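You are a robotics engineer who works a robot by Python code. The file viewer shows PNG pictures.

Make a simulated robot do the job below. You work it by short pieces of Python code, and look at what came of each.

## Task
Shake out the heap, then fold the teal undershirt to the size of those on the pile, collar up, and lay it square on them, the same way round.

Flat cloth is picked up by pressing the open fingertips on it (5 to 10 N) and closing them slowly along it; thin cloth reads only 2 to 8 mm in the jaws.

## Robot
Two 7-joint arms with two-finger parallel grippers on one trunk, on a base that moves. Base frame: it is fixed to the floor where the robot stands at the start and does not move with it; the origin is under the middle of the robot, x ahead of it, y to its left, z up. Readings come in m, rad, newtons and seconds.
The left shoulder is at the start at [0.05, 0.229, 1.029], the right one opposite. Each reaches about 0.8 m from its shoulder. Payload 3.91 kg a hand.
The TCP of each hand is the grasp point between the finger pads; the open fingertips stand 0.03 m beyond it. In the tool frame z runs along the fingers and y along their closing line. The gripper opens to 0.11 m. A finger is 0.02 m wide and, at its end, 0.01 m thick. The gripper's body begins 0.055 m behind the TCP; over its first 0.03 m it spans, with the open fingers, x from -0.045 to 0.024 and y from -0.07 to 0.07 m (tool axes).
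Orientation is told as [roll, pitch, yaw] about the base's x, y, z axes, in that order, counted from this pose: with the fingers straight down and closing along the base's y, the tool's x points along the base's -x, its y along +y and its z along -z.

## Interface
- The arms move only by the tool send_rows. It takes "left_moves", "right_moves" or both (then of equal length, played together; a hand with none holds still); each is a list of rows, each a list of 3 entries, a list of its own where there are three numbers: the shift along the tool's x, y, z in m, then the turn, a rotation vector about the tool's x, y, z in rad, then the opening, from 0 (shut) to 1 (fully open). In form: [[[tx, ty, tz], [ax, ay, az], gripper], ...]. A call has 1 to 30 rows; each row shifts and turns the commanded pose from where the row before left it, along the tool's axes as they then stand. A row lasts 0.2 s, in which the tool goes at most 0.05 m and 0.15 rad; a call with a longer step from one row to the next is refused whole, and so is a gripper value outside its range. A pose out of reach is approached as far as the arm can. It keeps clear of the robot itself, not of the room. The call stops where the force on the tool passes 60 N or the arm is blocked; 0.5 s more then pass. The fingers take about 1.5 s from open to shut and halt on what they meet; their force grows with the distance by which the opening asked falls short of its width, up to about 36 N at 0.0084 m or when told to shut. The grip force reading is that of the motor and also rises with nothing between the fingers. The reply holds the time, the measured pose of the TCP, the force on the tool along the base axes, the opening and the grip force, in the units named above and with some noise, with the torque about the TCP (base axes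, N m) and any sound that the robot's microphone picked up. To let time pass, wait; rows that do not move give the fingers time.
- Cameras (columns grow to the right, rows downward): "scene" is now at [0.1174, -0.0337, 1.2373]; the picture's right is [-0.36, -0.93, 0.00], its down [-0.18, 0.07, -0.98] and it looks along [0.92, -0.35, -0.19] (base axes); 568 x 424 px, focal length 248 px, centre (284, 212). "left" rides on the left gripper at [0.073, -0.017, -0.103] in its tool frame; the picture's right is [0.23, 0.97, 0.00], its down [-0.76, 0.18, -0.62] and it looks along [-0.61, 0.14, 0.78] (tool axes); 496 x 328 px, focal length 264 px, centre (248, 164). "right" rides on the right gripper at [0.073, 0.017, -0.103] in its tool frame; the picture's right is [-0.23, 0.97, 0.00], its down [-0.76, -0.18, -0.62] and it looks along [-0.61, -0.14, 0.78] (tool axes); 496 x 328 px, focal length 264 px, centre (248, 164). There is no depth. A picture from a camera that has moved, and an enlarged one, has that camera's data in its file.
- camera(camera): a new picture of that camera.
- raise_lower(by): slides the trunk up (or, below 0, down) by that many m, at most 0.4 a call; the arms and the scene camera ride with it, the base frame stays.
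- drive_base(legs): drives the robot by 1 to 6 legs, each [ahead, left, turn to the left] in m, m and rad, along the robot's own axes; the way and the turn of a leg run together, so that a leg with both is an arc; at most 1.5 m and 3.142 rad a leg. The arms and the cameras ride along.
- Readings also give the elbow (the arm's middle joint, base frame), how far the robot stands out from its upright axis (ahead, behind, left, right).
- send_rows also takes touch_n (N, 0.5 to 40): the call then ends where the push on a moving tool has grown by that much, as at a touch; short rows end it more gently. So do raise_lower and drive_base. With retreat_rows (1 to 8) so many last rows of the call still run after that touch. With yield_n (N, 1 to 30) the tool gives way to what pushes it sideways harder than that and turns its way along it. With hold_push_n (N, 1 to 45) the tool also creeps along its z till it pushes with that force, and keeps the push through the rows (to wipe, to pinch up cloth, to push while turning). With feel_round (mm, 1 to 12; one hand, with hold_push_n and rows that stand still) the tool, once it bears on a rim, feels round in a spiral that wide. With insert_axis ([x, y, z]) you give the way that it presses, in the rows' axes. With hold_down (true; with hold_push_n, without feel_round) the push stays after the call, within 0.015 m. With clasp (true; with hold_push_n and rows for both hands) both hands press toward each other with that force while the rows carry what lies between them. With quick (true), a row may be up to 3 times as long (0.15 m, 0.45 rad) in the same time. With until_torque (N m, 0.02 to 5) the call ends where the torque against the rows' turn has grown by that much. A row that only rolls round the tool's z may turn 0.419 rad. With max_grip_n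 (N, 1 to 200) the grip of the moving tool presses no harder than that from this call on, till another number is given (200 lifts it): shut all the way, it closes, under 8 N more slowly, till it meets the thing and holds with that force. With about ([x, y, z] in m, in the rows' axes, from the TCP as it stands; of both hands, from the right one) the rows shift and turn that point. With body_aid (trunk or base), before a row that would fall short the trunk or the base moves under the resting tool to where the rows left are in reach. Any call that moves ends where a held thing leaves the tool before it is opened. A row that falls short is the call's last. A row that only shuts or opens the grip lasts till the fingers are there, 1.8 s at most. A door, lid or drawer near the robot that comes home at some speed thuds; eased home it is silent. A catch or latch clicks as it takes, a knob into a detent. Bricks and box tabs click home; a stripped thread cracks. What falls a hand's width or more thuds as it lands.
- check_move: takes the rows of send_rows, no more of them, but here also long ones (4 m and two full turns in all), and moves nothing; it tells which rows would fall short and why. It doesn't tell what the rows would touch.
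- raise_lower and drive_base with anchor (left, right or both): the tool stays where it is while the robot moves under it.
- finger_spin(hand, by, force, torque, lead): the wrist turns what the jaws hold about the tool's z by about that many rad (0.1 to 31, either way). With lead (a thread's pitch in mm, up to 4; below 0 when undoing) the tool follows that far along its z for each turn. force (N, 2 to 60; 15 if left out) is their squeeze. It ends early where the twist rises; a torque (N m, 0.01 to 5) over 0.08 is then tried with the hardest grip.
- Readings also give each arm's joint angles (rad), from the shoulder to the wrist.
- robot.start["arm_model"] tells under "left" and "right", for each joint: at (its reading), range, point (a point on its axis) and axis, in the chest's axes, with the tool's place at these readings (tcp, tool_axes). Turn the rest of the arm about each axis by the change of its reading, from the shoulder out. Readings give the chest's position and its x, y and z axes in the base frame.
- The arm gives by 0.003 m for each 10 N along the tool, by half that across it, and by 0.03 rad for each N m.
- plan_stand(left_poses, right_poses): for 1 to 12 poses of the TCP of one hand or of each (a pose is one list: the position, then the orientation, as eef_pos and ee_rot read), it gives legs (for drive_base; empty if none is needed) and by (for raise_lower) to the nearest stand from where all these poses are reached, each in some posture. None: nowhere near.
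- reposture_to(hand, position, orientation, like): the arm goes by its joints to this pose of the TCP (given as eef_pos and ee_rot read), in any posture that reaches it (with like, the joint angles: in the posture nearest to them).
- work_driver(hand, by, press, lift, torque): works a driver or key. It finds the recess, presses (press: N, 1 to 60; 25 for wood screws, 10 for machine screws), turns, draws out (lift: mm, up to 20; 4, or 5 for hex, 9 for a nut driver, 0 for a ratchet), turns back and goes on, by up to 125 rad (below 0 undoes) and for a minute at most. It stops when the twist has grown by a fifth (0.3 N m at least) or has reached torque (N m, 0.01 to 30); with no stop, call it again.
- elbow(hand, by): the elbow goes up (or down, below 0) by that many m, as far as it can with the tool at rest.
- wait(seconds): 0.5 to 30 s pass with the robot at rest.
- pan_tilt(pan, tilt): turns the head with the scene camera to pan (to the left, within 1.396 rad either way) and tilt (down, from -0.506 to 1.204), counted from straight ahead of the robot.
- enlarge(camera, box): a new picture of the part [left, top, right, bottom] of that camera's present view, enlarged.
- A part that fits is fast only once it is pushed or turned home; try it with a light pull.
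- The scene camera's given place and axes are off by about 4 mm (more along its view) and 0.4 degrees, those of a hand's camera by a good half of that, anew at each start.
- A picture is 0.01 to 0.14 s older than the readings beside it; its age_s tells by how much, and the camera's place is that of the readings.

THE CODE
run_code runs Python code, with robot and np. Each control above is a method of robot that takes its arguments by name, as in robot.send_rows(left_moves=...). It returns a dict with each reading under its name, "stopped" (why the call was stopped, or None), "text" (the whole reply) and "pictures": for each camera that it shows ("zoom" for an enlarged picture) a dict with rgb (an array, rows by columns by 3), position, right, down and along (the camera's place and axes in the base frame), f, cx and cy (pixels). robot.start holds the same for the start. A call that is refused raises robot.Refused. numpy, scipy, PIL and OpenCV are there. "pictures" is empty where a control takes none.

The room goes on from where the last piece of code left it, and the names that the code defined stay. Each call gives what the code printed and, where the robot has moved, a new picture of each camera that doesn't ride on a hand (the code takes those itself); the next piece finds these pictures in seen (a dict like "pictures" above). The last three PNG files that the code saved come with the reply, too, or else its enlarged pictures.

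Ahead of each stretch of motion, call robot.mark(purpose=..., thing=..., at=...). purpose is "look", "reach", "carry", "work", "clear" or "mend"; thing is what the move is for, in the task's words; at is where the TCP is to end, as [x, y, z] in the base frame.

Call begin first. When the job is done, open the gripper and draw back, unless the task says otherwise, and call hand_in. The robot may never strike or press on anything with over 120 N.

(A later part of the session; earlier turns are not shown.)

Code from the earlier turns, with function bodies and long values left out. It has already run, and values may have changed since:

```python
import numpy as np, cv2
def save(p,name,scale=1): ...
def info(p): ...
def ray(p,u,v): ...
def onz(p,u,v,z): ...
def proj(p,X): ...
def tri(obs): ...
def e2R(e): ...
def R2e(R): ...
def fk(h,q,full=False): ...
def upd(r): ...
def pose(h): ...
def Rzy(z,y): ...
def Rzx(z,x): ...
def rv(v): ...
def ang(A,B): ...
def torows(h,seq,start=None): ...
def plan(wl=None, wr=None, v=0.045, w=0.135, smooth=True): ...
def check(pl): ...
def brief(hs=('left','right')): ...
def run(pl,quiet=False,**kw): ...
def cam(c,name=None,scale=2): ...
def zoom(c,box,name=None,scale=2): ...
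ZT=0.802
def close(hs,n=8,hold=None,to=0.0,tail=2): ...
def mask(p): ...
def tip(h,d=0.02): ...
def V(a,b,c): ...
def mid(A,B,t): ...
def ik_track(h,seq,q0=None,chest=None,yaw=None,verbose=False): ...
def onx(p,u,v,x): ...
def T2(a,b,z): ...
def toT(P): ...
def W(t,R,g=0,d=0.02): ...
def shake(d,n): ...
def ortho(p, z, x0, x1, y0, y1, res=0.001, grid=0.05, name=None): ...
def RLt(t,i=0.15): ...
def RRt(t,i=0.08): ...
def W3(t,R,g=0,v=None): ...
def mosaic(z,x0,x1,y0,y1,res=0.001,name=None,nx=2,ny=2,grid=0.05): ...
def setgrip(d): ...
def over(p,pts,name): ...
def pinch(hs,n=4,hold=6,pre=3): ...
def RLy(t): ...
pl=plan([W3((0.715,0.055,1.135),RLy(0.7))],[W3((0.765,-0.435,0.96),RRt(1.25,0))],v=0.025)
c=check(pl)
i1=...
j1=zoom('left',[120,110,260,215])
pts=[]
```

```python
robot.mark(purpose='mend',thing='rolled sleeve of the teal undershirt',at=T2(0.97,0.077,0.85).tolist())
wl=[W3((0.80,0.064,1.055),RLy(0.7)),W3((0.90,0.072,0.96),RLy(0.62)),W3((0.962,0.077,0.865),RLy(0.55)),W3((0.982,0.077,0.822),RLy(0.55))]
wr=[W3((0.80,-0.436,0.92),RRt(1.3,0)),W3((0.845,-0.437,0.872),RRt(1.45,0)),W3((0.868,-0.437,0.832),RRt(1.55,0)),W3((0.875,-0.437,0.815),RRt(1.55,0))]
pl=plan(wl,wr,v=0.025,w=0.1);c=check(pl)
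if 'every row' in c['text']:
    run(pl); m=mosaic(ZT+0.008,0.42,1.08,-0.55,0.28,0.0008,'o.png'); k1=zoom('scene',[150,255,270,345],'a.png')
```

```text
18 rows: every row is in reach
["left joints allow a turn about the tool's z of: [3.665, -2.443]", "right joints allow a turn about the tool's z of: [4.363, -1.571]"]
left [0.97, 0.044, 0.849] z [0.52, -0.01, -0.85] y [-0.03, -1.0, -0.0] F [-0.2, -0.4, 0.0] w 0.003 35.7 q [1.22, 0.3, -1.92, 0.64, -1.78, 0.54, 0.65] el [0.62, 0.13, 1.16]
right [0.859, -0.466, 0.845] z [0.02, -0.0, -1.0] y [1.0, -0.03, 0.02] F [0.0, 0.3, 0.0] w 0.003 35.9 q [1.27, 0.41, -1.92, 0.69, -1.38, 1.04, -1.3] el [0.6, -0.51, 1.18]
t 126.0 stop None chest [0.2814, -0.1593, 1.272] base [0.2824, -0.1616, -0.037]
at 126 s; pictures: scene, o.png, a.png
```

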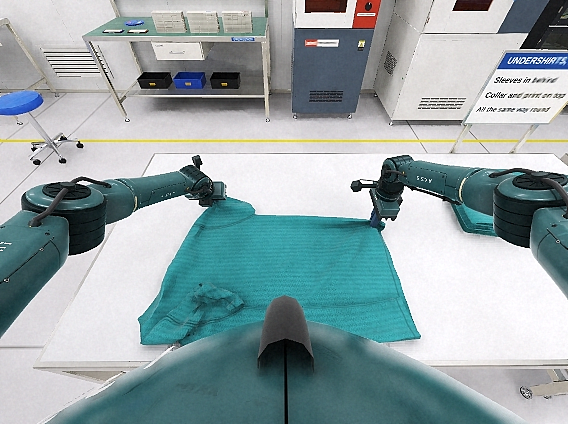

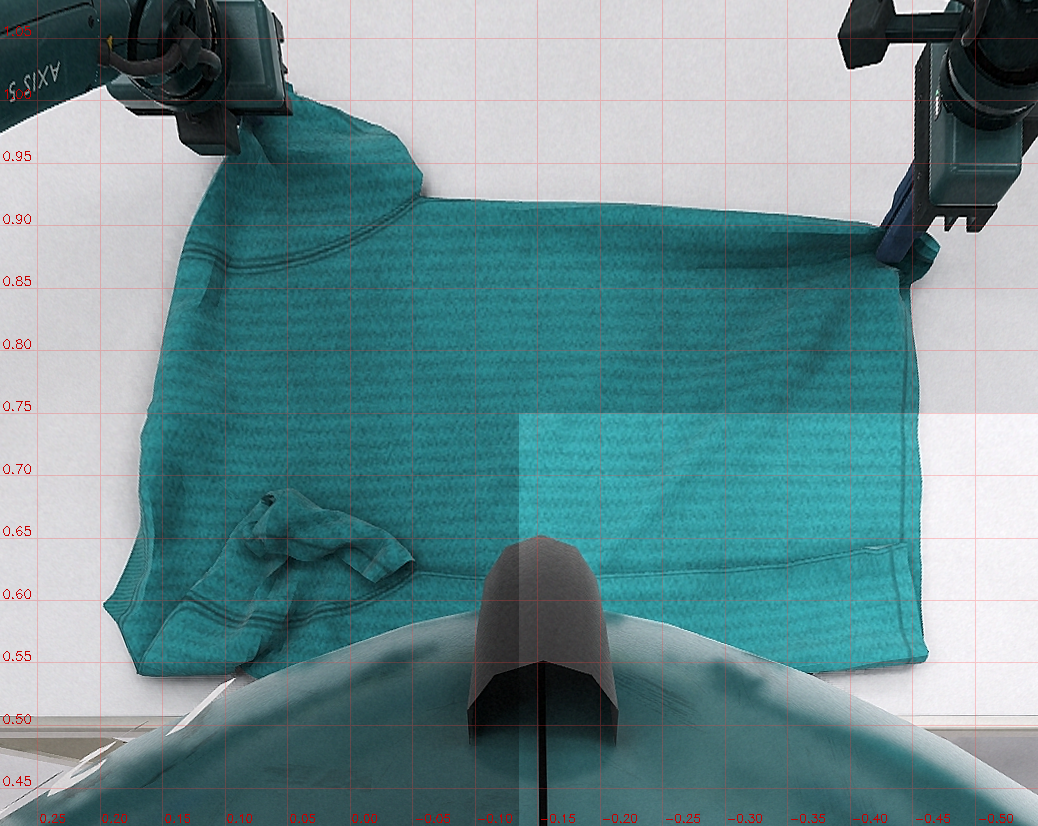

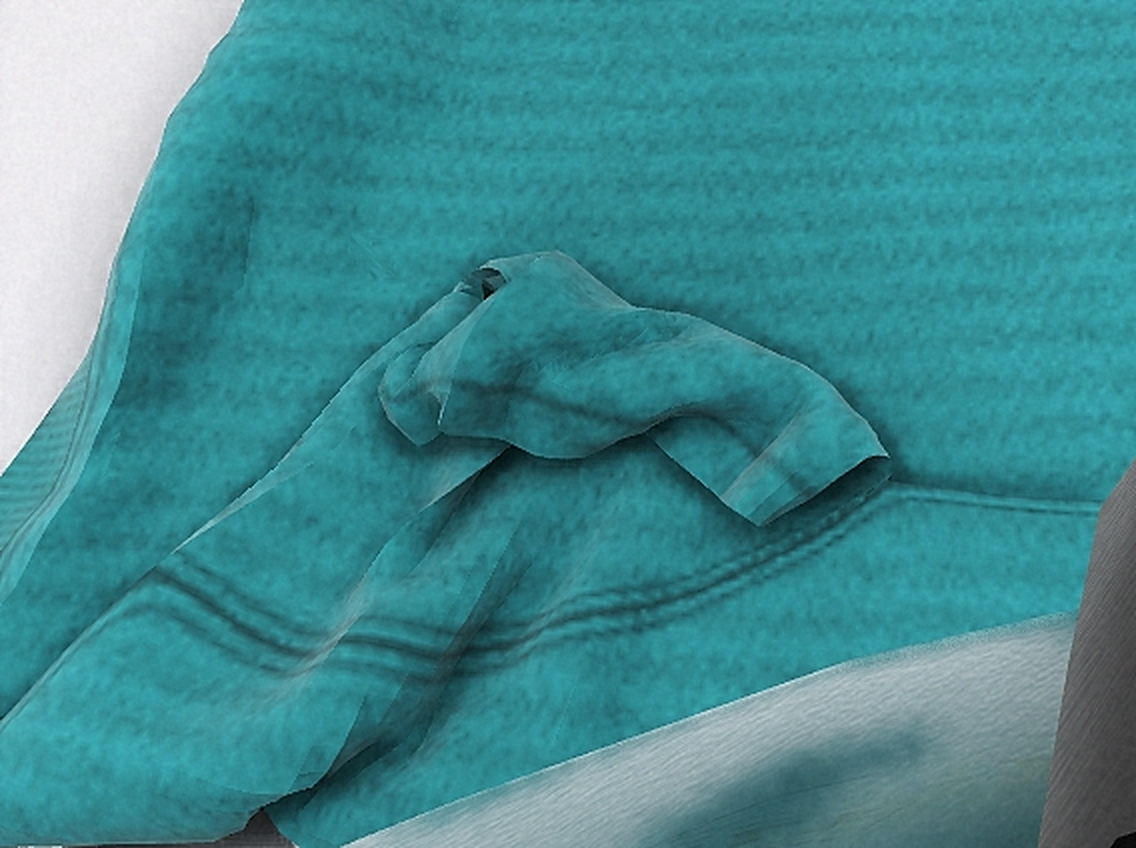

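```python
robot.mark(purpose='mend',thing='rolled sleeve of the teal undershirt',at=T2(0.70,0.0,0.845).tolist())
setgrip({'left':0.3})
PL,QL=pose('left')
sd=V(0.92,-0.39,0); Rsw=Rzx([0,0,-1],sd)
pl=plan([(PL+V(-0.015,0,0.05),QL,0.3,0.03),W3((0.75,0.06,0.91),mid(QL,Rsw,0.6),0.4),W3((0.615,0.04,0.875),Rsw,0.42)]);c=check(pl)
if 'every row' in c['text']:
    run(pl); l13=cam('left','b.png'); k2=zoom('scene',[150,255,270,345],'a.png')
```

```text
11 rows: every row is in reach
["left joints allow a turn about the tool's z of: [4.189, -2.094]"]
left [0.616, 0.02, 0.905] z [0.0, -0.0, -1.0] y [-0.42, -0.91, 0.0] F [-0.1, 0.2, -0.4] w 0.0456 0.1 q [1.51, 0.83, -2.17, 2.13, -1.98, 1.06, 1.02] el [0.57, 0.28, 1.25]
t 130.3 stop None chest [0.2813, -0.1592, 1.2712] base [0.2824, -0.1616, -0.037]
at 130 s; pictures: scene, b.png, a.png
```

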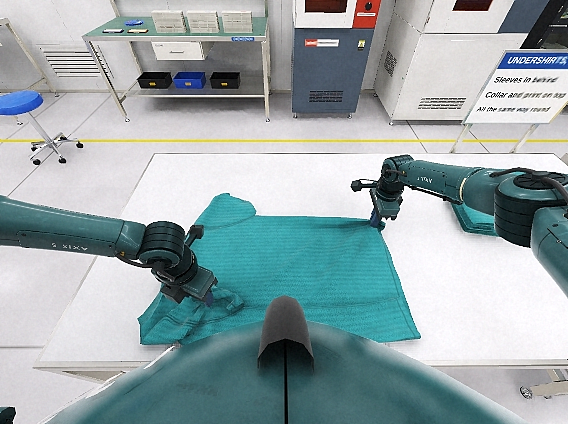

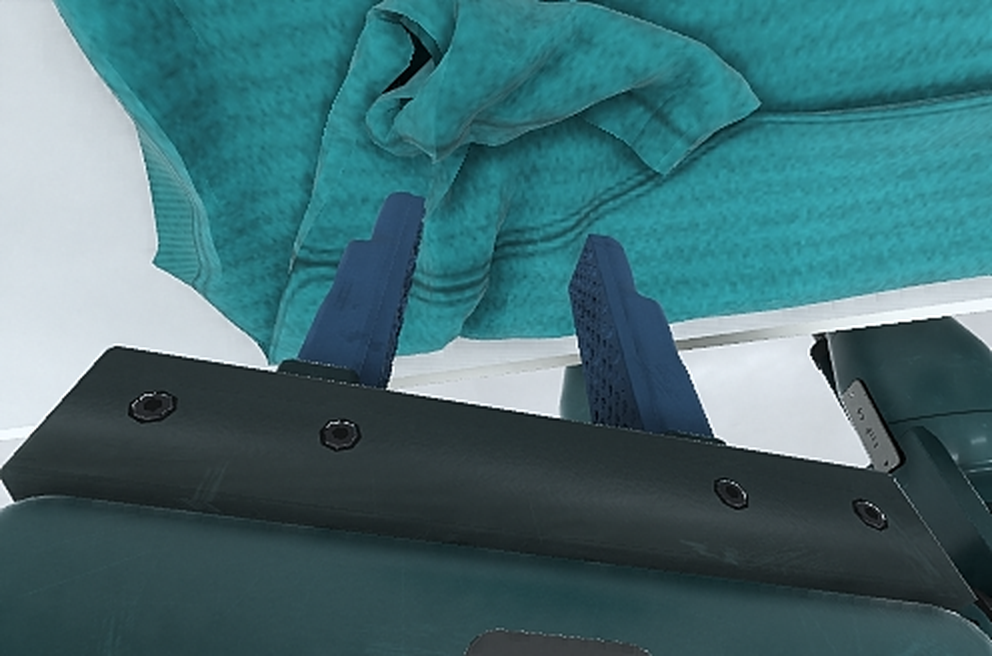

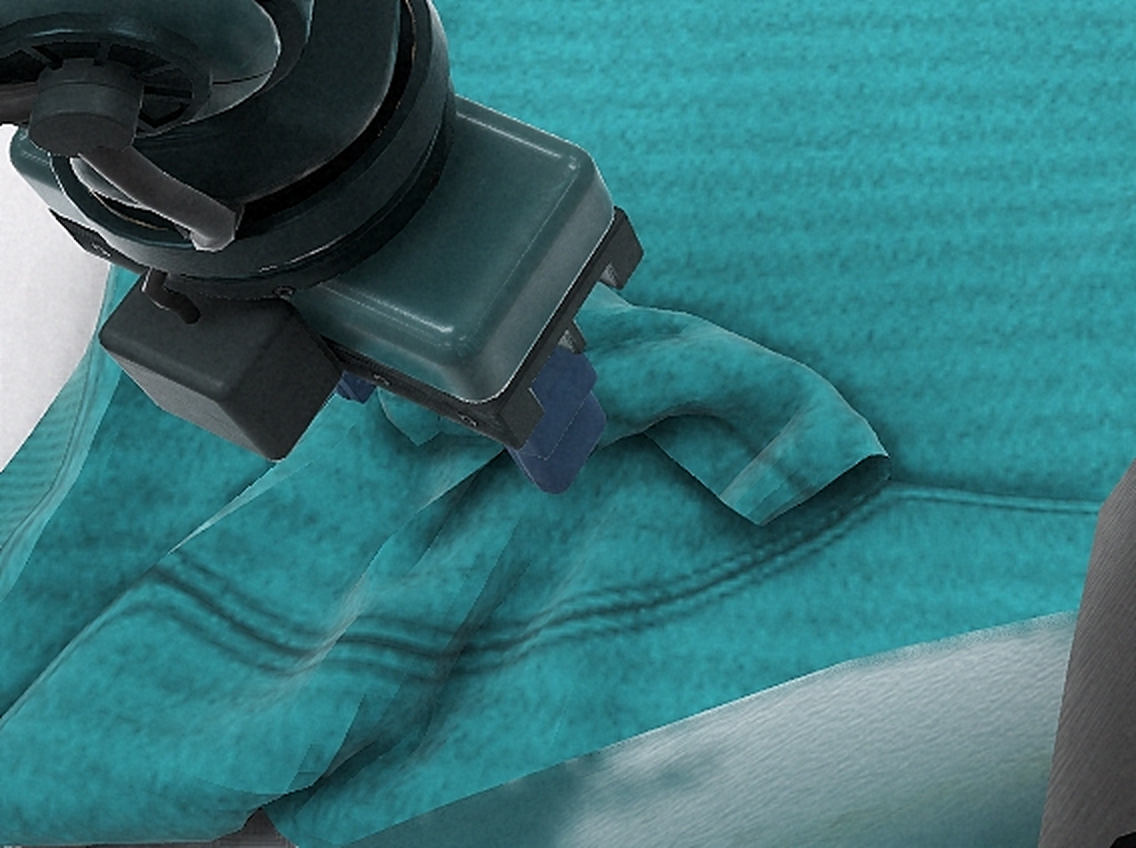

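```python
for n,a_,b_ in [('lower corner',(762,524),(662,174)),('fold end',(887,457),(760,103)),('hem pt',(440,430),(436,160)),('hem cross',(652,435),(578,118)),('shoulder',(165,565),(297,255)),('pit',(890,482),(757,113)),('fold top',(497,262),(385,8)),('ridge cross',(505,450),(468,146))]:
    X,res=tri([(k1,a_[0]/2,a_[1]/2),(l13,b_[0]/2,b_[1]/2)]);print(n,toT(X).round(3),res)
```

```text
lower corner [ 0.607 -0.021  0.826] [array([-6.5,  3.5]), array([ 4.4, -3.1])]
fold end [ 0.625 -0.052  0.824] [array([-3.4,  2.7]), array([ 3. , -2.4])]
hem pt [0.628 0.058 0.837] [array([ 0. , -0.1]), array([ 0., -0.])]
hem cross [0.631 0.009 0.826] [array([-2.9,  1.2]), array([ 2. , -1.5])]
shoulder [0.598 0.122 0.829] [array([-0.6, -0.2]), array([ 0.4, -0.2])]
pit [ 0.62  -0.053  0.82 ] [array([-3.1,  2.4]), array([ 2.6, -2.1])]
fold top [0.674 0.058 0.836] [array([-7.9,  1. ]), array([ 6.3, -3.7])]
ridge cross [0.628 0.046 0.825] [array([-3.7,  0.7]), array([ 2.4, -1.4])]
at 130 s; pictures: none, as the robot has not moved
```

```python
S=np.array([0.594,0.022,0.82]);dd=np.array([0.92,-0.39,0])
pl=plan([W3(S+[0,0,0.012],Rsw,0.42),W3(S+dd*0.008,Rsw,0.42,0.01),W3(S+dd*0.07,Rsw,0.42,0.012),W3(S+dd*0.125+[0,0,-0.003],Rsw,0.42,0.012),W3(S+dd*0.17+[0,0.02,0.06],Rsw,0.45,0.03)],v=0.03);c=check(pl)
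run(pl); l14=cam('left','b.png'); k3=zoom('scene',[130,235,280,350],'a.png')
```

```text
18 rows: every row is in reach
["left joints allow a turn about the tool's z of: [3.665, -2.269]"]
left [0.748, -0.05, 0.91] z [0.0, -0.0, -1.0] y [-0.42, -0.91, 0.0] F [0.1, 0.2, 0.0] w 0.0492 0.1 q [1.48, 0.49, -2.0, 1.58, -1.67, 1.1, 0.73] el [0.62, 0.19, 1.24]
t 135.1 stop None chest [0.2813, -0.1593, 1.2723] base [0.2824, -0.1616, -0.037]
at 135 s; pictures: scene, b.png, a.png
```

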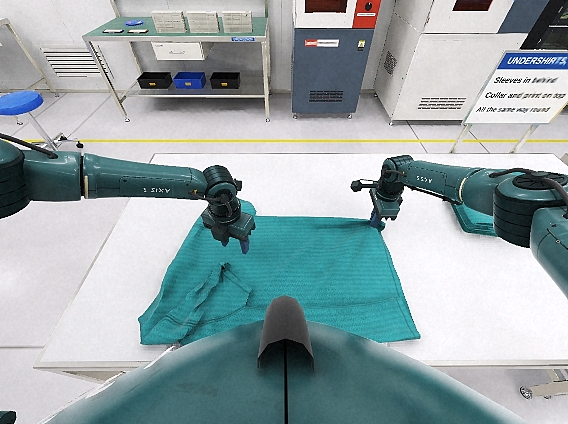

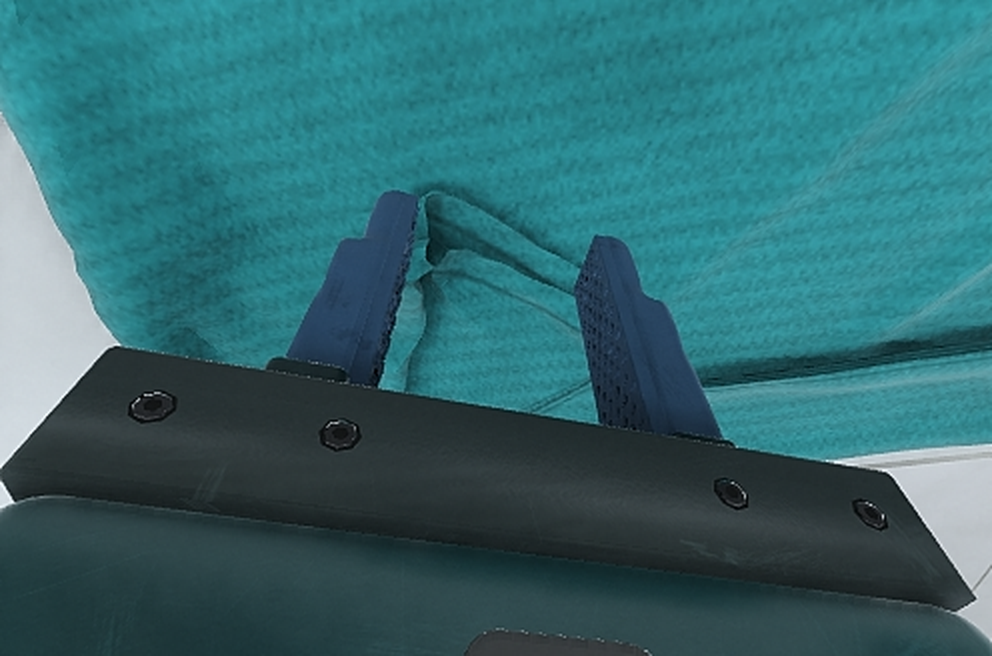

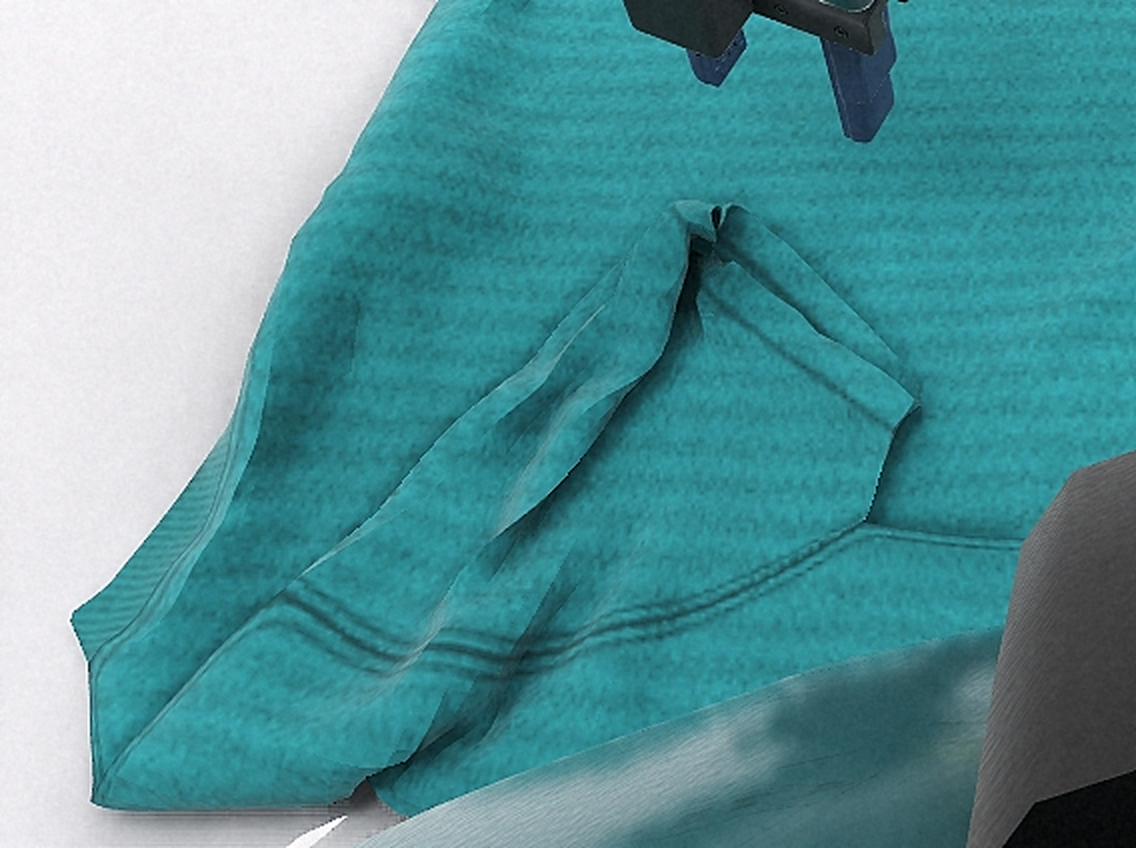

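```python
S=np.array([0.655,0.0,0.821]);dd=np.array([0.35,0.94,0])
pl=plan([W3(S+[0.01,-0.008,0.02],Rsw,0.2),W3(S+dd*0.005,Rsw,0.2,0.012),W3(S+dd*0.05,Rsw,0.2,0.012),W3(S+dd*0.10,Rsw,0.2,0.012),W3(S+dd*0.125+[0.02,0,0.04],Rsw,0.3,0.025),W3((0.93,0.075,0.90),RLy(0.55),0.45,0.04)],v=0.035);c=check(pl)
run(pl); l14=cam('left','b.png'); m=mosaic(ZT+0.012,0.42,1.08,-0.55,0.28,0.0008,'o.png'); k3=zoom('scene',[130,235,280,350],'a.png')
```

```text
24 rows: every row is in reach
["left joints allow a turn about the tool's z of: [4.189, -2.094]"]
left [0.918, 0.043, 0.926] z [0.51, -0.01, -0.86] y [-0.03, -1.0, -0.0] F [-0.2, 0.0, -0.5] w 0.0495 0.0 q [1.46, 0.57, -2.0, 1.28, -2.06, 0.72, 1.07] el [0.61, 0.21, 1.23]
t 140.4 stop None chest [0.2813, -0.1594, 1.2716] base [0.2824, -0.1617, -0.037]
at 140 s; pictures: scene, b.png, o.png, a.png
```

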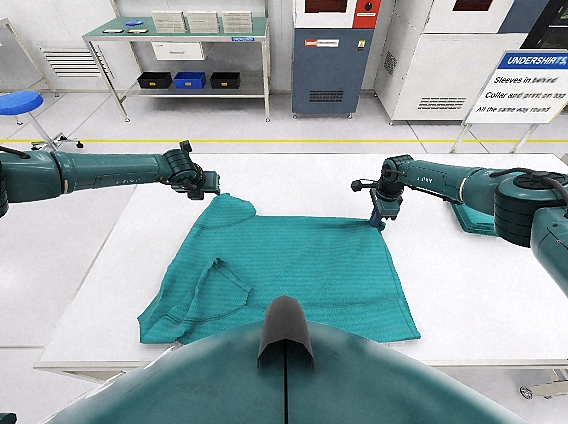

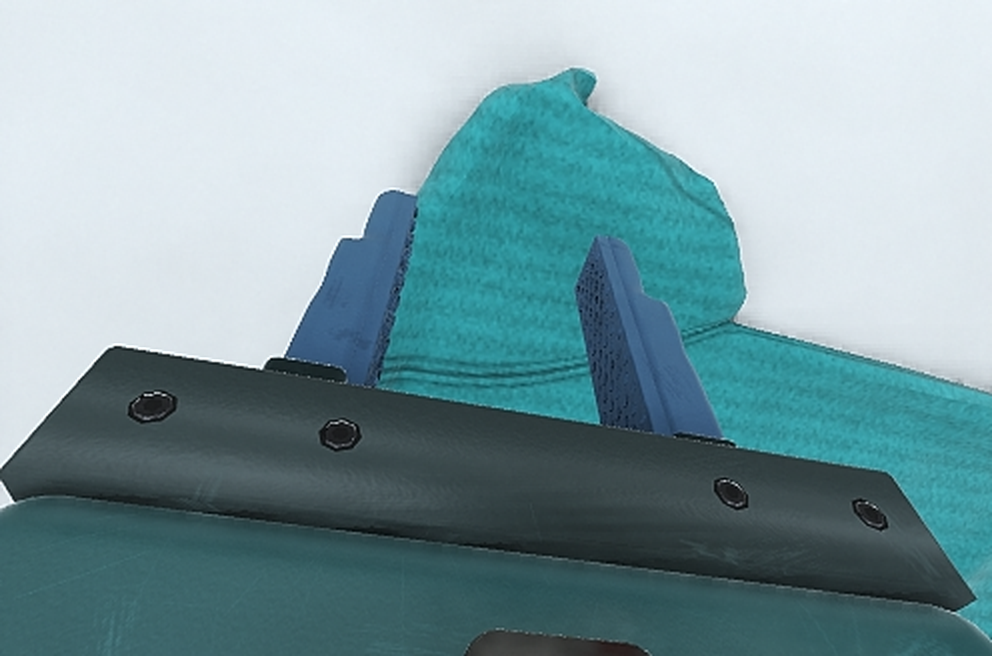

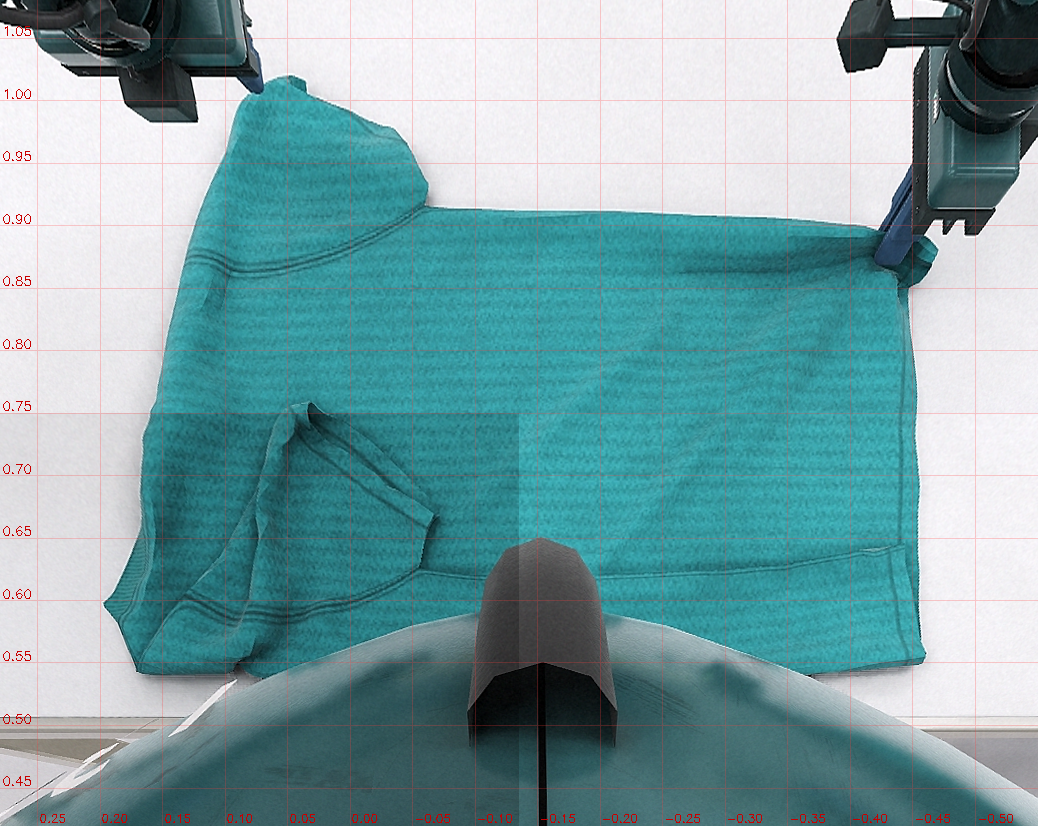

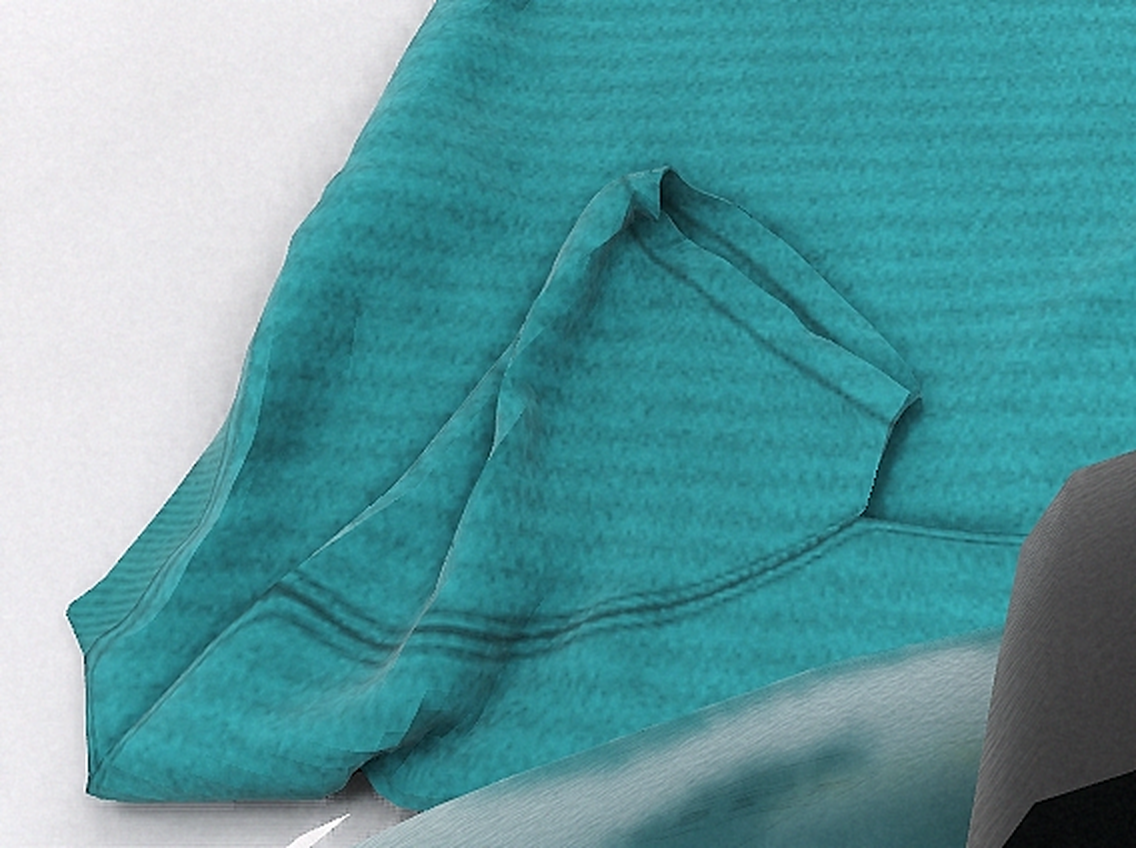

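```python
robot.mark(purpose='reach',thing='far sleeve of the teal undershirt',at=T2(0.968,0.078,0.836).tolist())
pl=plan([W3((0.968,0.078,0.84),RLy(0.55),0.5),W3((0.979,0.078,0.816),RLy(0.55),0.5,0.015)],v=0.035)
run(pl,quiet=True)
pinch(['left'],n=3,pre=6)
print(toT(tip('left',0.03)),toT(tip('right',0.03)))
l11=cam('left','a.png'); m=mosaic(ZT+0.012,0.42,1.08,-0.55,0.28,0.0008,'o.png')
```

```text
["left joints allow a turn about the tool's z of: [3.665, -2.443]"]
left [0.971, 0.043, 0.835] z [0.53, -0.02, -0.85] y [-0.04, -1.0, 0.0] F [-0.5, -1.7, 6.7] w 0.0042 31.3 q [1.17, 0.25, -1.88, 0.54, -1.75, 0.51, 0.56] el [0.62, 0.12, 1.15]
t 145.4 stop None chest [0.2805, -0.1595, 1.2714] base [0.2824, -0.1616, -0.037]
[0.9854237  0.07553498 0.8099465 ] [ 0.87437484 -0.43661019  0.81570667]
at 145 s; pictures: scene, a.png, o.png
```

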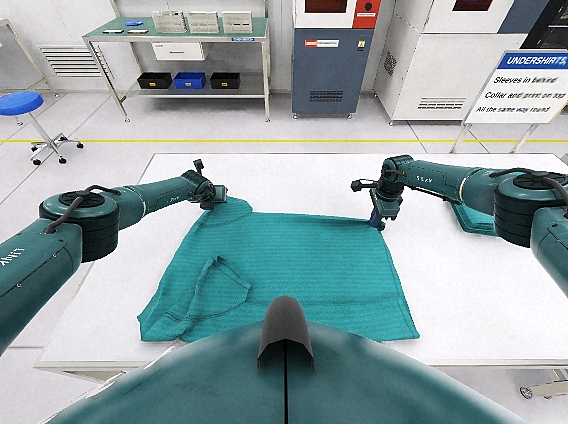

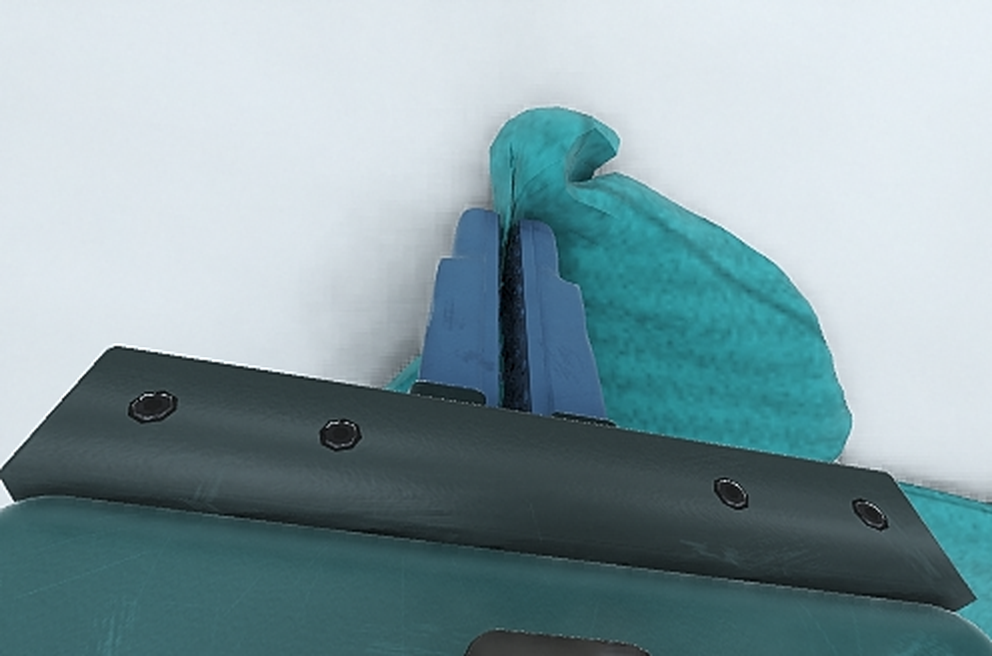

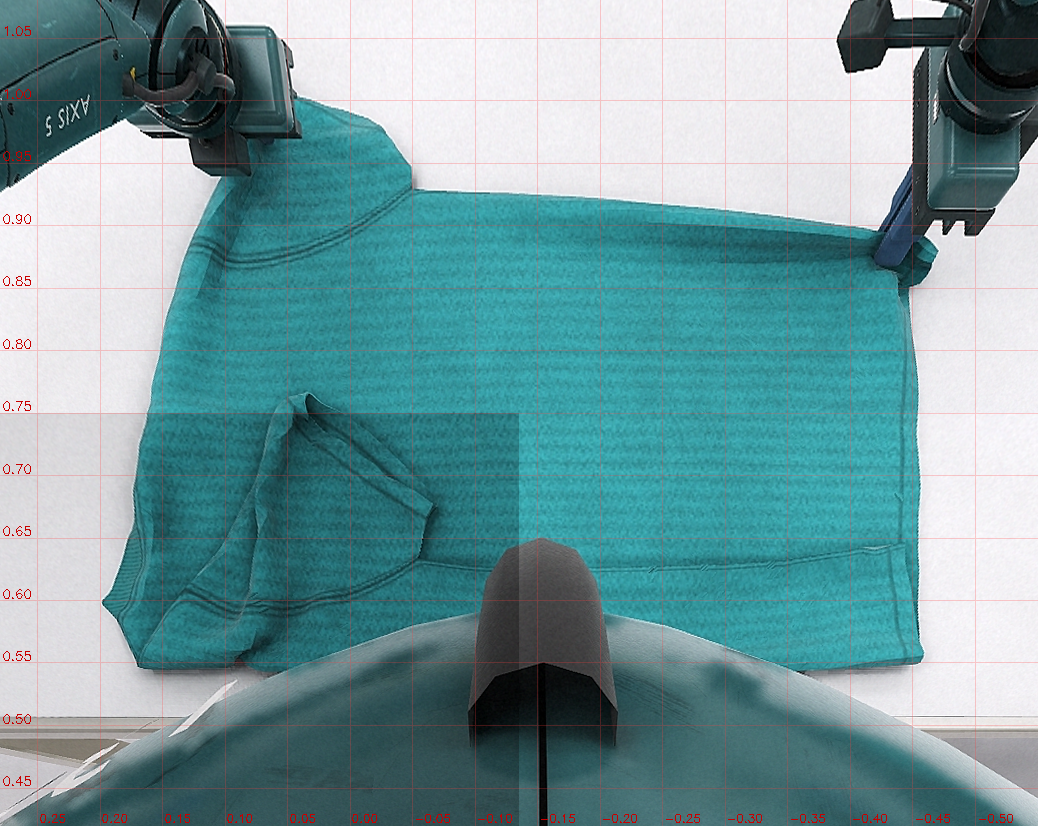

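```python
wl=[W3((0.968,0.076,0.862),RLy(0.55)),W3((0.895,0.074,0.948),RLy(0.65)),W3((0.805,0.072,0.975),RLy(0.75)),W3((0.72,0.072,0.925),RLy(0.8)),W3((0.678,0.072,0.862),RLy(0.8))]
wr=[W3((0.866,-0.437,0.838),RRt(1.5,0)),W3((0.838,-0.437,0.87),RRt(1.35,0)),W3((0.808,-0.437,0.88),RRt(1.2,0)),W3((0.782,-0.437,0.862),RRt(1.05,0)),W3((0.77,-0.437,0.835),RRt(0.95,0))]
pl=plan(wl,wr,v=0.024,w=0.1);c=check(pl)
if 'every row' in c['text']:
    robot.mark(purpose='work',thing='teal undershirt: fold the far side and sleeve in',at=wl[-1][0].tolist())
    run(pl); m=mosaic(ZT+0.012,0.42,1.08,-0.55,0.28,0.0008,'o.png'); l15=cam('left','a.png'); r14=cam('right','b.png')
```

```text
21 rows: left hand would fall short: row 16, 17, 18, 19, 20, 21 (row 16: joint 5 at its end (1 is at the shoulder); short by 0.023 m and 0.017 rad; another posture of the arm reaches the last pose; with body_aid the robot looks for a place from which the rows are in reach)
at 145 s; pictures: scene
```

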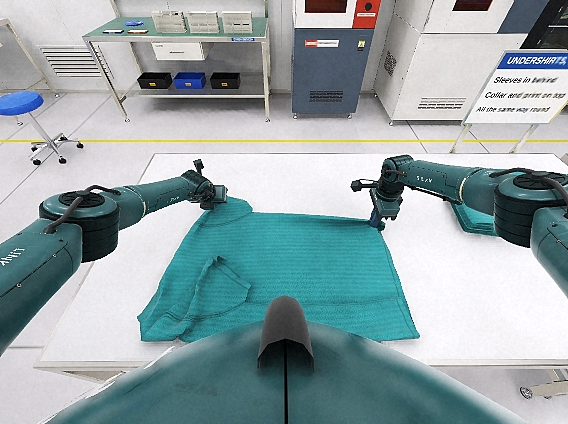

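```python
for t in (0.65,0.55,0.45,0.35):
    wl=[W3((0.968,0.076,0.862),RLy(0.55)),W3((0.895,0.074,0.948),RLy(0.6)),W3((0.805,0.072,0.975),RLy(0.62)),W3((0.72,0.072,0.925),RLy(t)),W3((0.678,0.072,0.858),RLy(t))]
    pl=plan(wl,wr,v=0.024,w=0.1);c=check(pl)
    if 'every row' in c['text']: break
print(t)
if 'every row' in c['text']:
    robot.mark(purpose='work',thing='teal undershirt: fold the far side and sleeve in',at=wl[-1][0].tolist())
    run(pl); m=mosaic(ZT+0.012,0.42,1.08,-0.55,0.28,0.0008,'o.png'); l15=cam('left','a.png'); r14=cam('right','b.png')
```

```text
21 rows: left hand would fall short: row 19, 20, 21 (row 19: joint 5 at its end (1 is at the shoulder); short by 0.011 m and 0.0 rad; another posture of the arm reaches the last pose; with body_aid the robot looks for a place from which the rows are in reach)
21 rows: every row is in reach
0.55
["left joints allow a turn about the tool's z of: [4.538, -1.571]", "right joints allow a turn about the tool's z of: [4.189, -3.142]"]
left [0.664, 0.05, 0.883] z [0.52, -0.02, -0.86] y [-0.03, -1.0, -0.0] F [0.3, -1.1, 0.1] w 0.0042 31.3 q [1.16, 1.0, -2.0, 2.17, -2.86, 1.09, 1.68] el [0.51, 0.31, 1.19]
right [0.738, -0.462, 0.86] z [0.58, -0.02, -0.81] y [0.81, -0.02, 0.58] F [0.0, 1.7, 0.6] w 0.003 35.6 q [1.25, 0.99, -2.06, 1.83, -2.84, 0.75, 0.03] el [0.49, -0.64, 1.2]
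t 150.1 stop None chest [0.2811, -0.159, 1.2707] base [0.2824, -0.1616, -0.037]
at 150 s; pictures: scene, o.png, a.png, b.png
```

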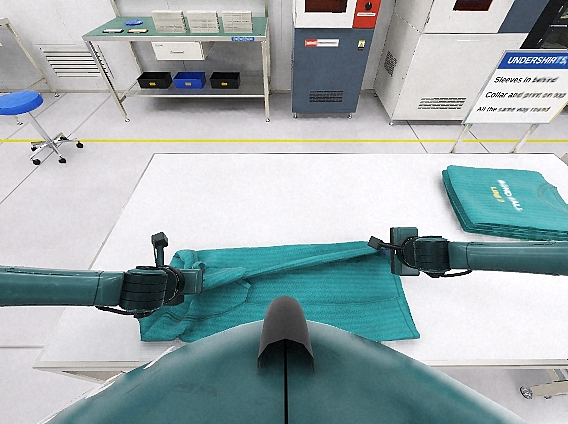

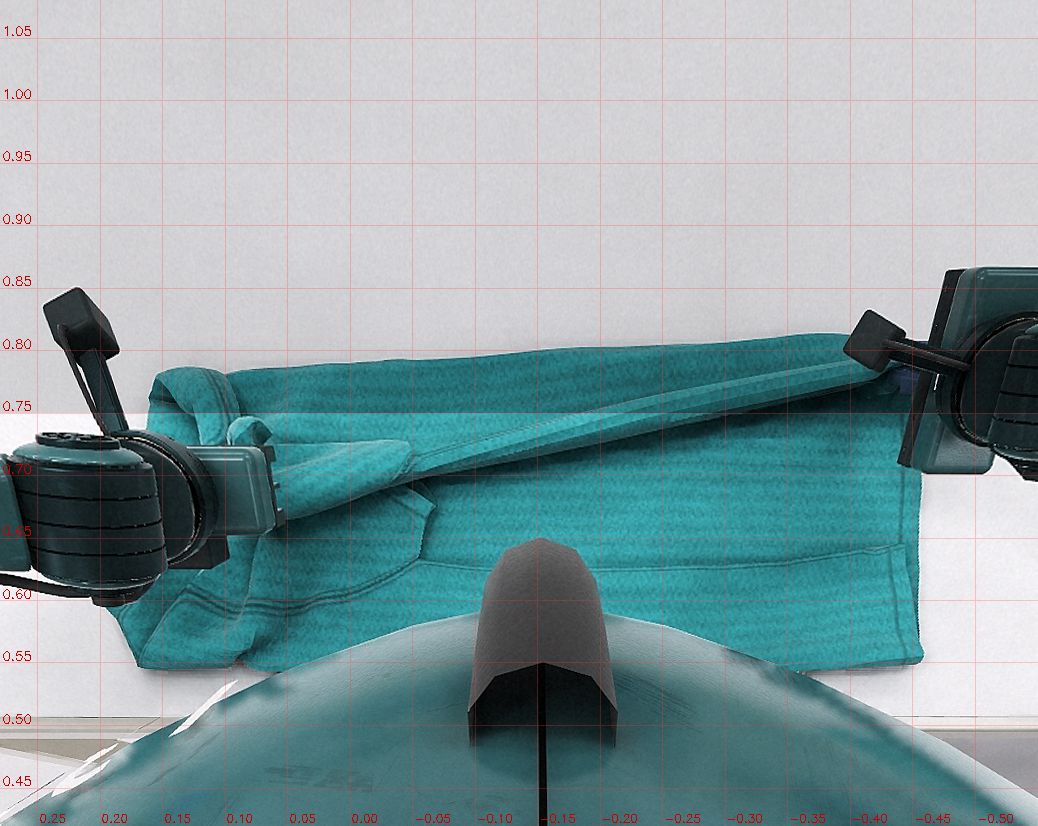

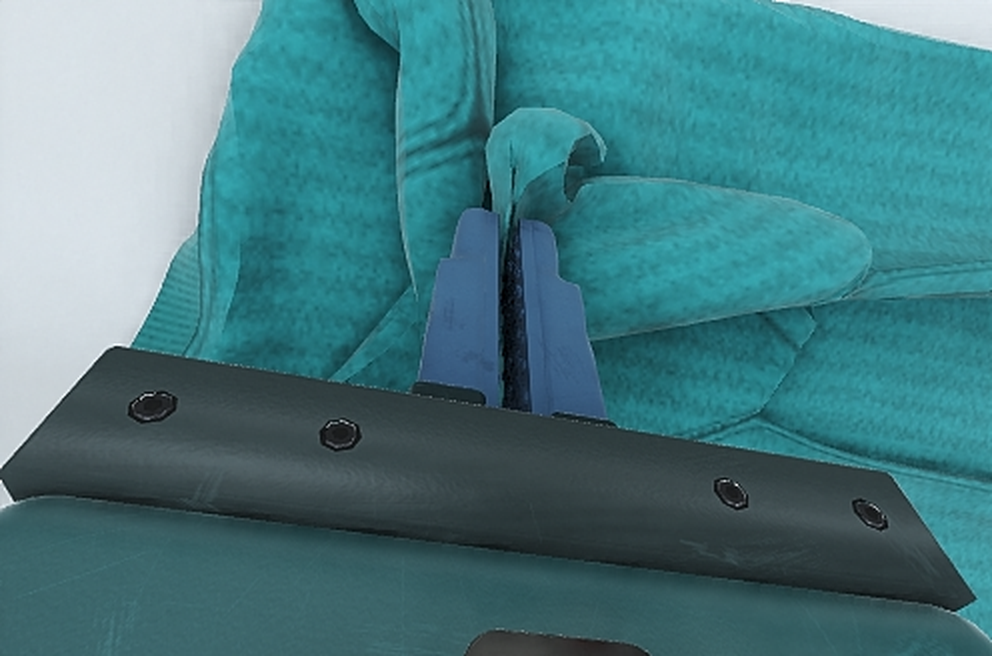

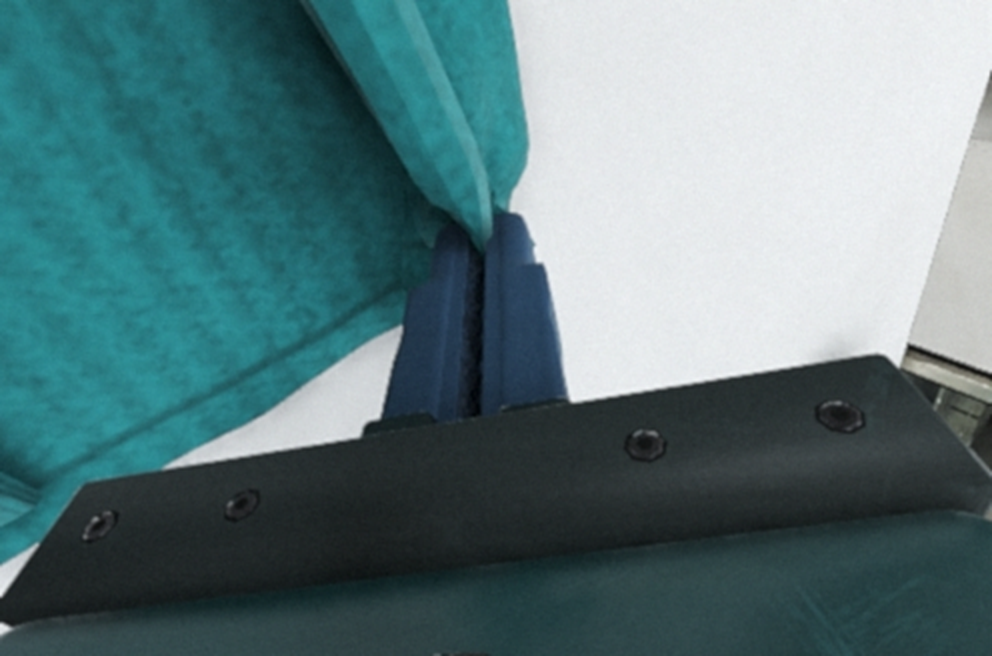

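```python
wl=[W3((0.73,0.07,0.93),RLy(0.55)),W3((0.80,0.068,0.972),RLy(0.58)),W3((0.885,0.066,0.94),RLy(0.6)),W3((0.815,0.07,0.938),RLy(0.65)),W3((0.762,0.072,0.90),RLy(0.65)),W3((0.733,0.074,0.852),RLy(0.65))]
wr=[W3((0.777,-0.436,0.848),RRt(1.0,0)),W3((0.79,-0.436,0.86),RRt(1.03,0)),W3((0.81,-0.436,0.868),RRt(1.06,0)),W3((0.792,-0.436,0.858),RRt(1.03,0)),W3((0.778,-0.436,0.845),RRt(1.0,0)),W3((0.766,-0.436,0.83),RRt(0.98,0))]
pl=plan(wl,wr,v=0.026,w=0.1);c=check(pl)
if 'every row' in c['text']:
    robot.mark(purpose='mend',thing='far fold of the teal undershirt',at=wl[-1][0].tolist())
    run(pl); m=mosaic(ZT+0.012,0.42,1.08,-0.55,0.28,0.0008,'o.png'); l15=cam('left','a.png')
```

```text
21 rows: left hand would fall short: row 20, 21 (row 20: joint 5 at its end (1 is at the shoulder); short by 0.004 m and 0.0 rad; another posture of the arm reaches the last pose; with body_aid the robot looks for a place from which the rows are in reach)
at 150 s; pictures: scene
```

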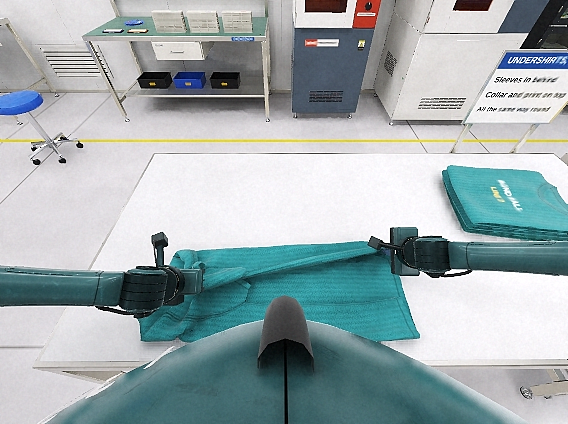

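```python
wl=[W3((0.73,0.07,0.93),RLy(0.55)),W3((0.80,0.068,0.972),RLy(0.55)),W3((0.885,0.066,0.94),RLy(0.55)),W3((0.815,0.07,0.938),RLy(0.55)),W3((0.762,0.072,0.90),RLy(0.55)),W3((0.733,0.074,0.852),RLy(0.55))]
pl=plan(wl,wr,v=0.026,w=0.1);c=check(pl)
if 'every row' in c['text']:
    robot.mark(purpose='mend',thing='far fold of the teal undershirt',at=wl[-1][0].tolist())
    run(pl); m=mosaic(ZT+0.012,0.42,1.08,-0.55,0.28,0.0008,'o.png'); l15=cam('left','a.png')
```

```text
21 rows: every row is in reach
["left joints allow a turn about the tool's z of: [5.061, -2.094]", "right joints allow a turn about the tool's z of: [4.189, -3.316]"]
left [0.719, 0.05, 0.877] z [0.52, -0.01, -0.85] y [-0.03, -1.0, -0.0] F [0.1, -0.5, -0.3] w 0.0042 31.2 q [1.18, 0.93, -1.94, 2.0, -2.76, 1.0, 1.59] el [0.53, 0.3, 1.19]
right [0.733, -0.462, 0.854] z [0.55, -0.01, -0.83] y [0.83, -0.03, 0.55] F [0.3, 0.9, 0.3] w 0.003 36.0 q [1.25, 0.98, -2.07, 1.82, -2.79, 0.74, 0.01] el [0.49, -0.64, 1.2]
t 155.1 stop None chest [0.281, -0.1593, 1.2719] base [0.2824, -0.1616, -0.037]
at 155 s; pictures: scene, o.png, a.png
```

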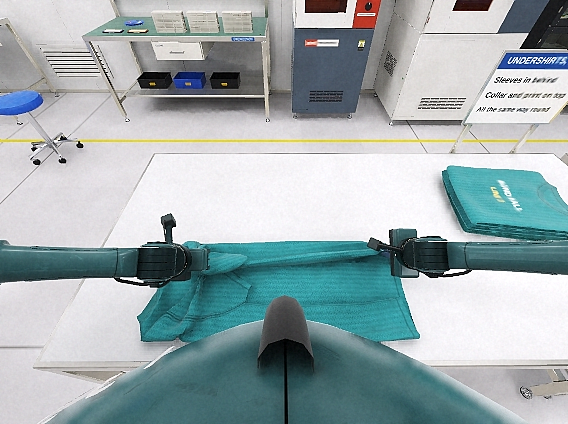

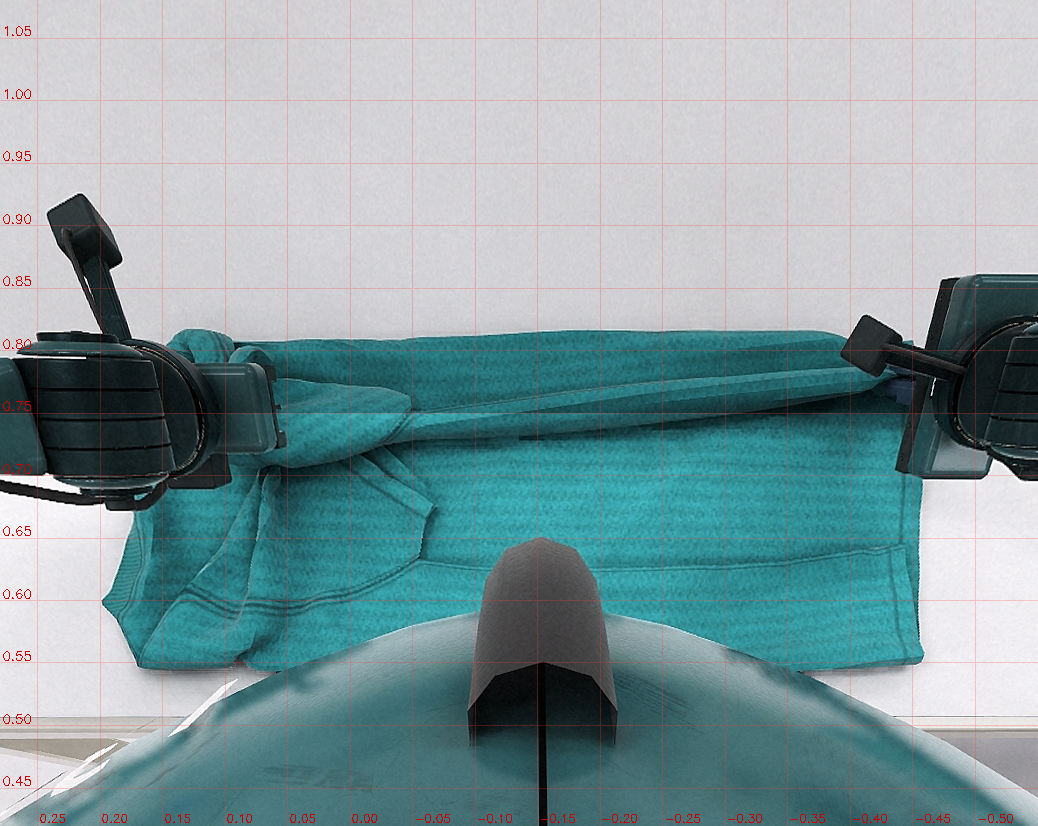

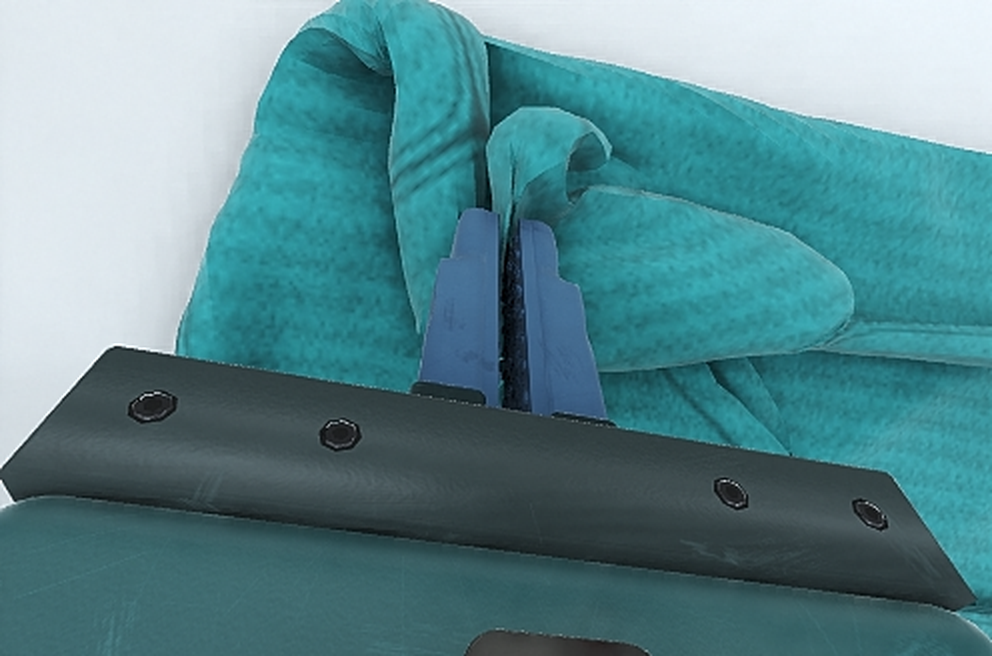

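```python
robot.mark(purpose='clear',thing='teal undershirt',at=T2(0.70,-0.44,0.90).tolist())
setgrip({'left':0.35,'right':0.25})
wl=[W3((0.722,0.074,0.875),RLy(0.5),0.35),W3((0.75,0.07,0.91),RLy(0.3),0.4),W3((0.80,0.05,0.91),RLy(0.1),0.45)]
wr=[W3((0.745,-0.436,0.824),RRt(1.3,0),0.25),W3((0.70,-0.436,0.822),RRt(1.55,0),0.25),W3((0.68,-0.46,0.89),RRt(1.57,0),0.35)]
pl=plan(wl,wr,v=0.02,w=0.1);c=check(pl)
if 'every row' in c['text']:
    run(pl); m=mosaic(ZT+0.012,0.42,1.08,-0.55,0.28,0.0008,'o.png'); l16=cam('left','a.png'); r15=cam('right','b.png')
```

```text
11 rows: every row is in reach
["left joints allow a turn about the tool's z of: [3.84, -2.094]", "right joints allow a turn about the tool's z of: [3.665, -2.269]"]
left [0.798, 0.023, 0.94] z [0.1, -0.01, -1.0] y [-0.03, -1.0, 0.0] F [0.1, 0.2, 0.0] w 0.0498 0.0 q [1.44, 0.68, -1.83, 1.55, -1.76, 1.17, 0.93] el [0.6, 0.24, 1.23]
right [0.664, -0.482, 0.92] z [0.0, -0.0, -1.0] y [1.0, -0.04, 0.0] F [0.2, -0.4, -0.1] w 0.0384 0.1 q [1.61, 1.07, -2.16, 1.9, -1.76, 1.04, -0.69] el [0.48, -0.66, 1.27]
t 159.0 stop None chest [0.2811, -0.1589, 1.2711] base [0.2824, -0.1616, -0.037]
at 159 s; pictures: scene, o.png, a.png, b.png
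```

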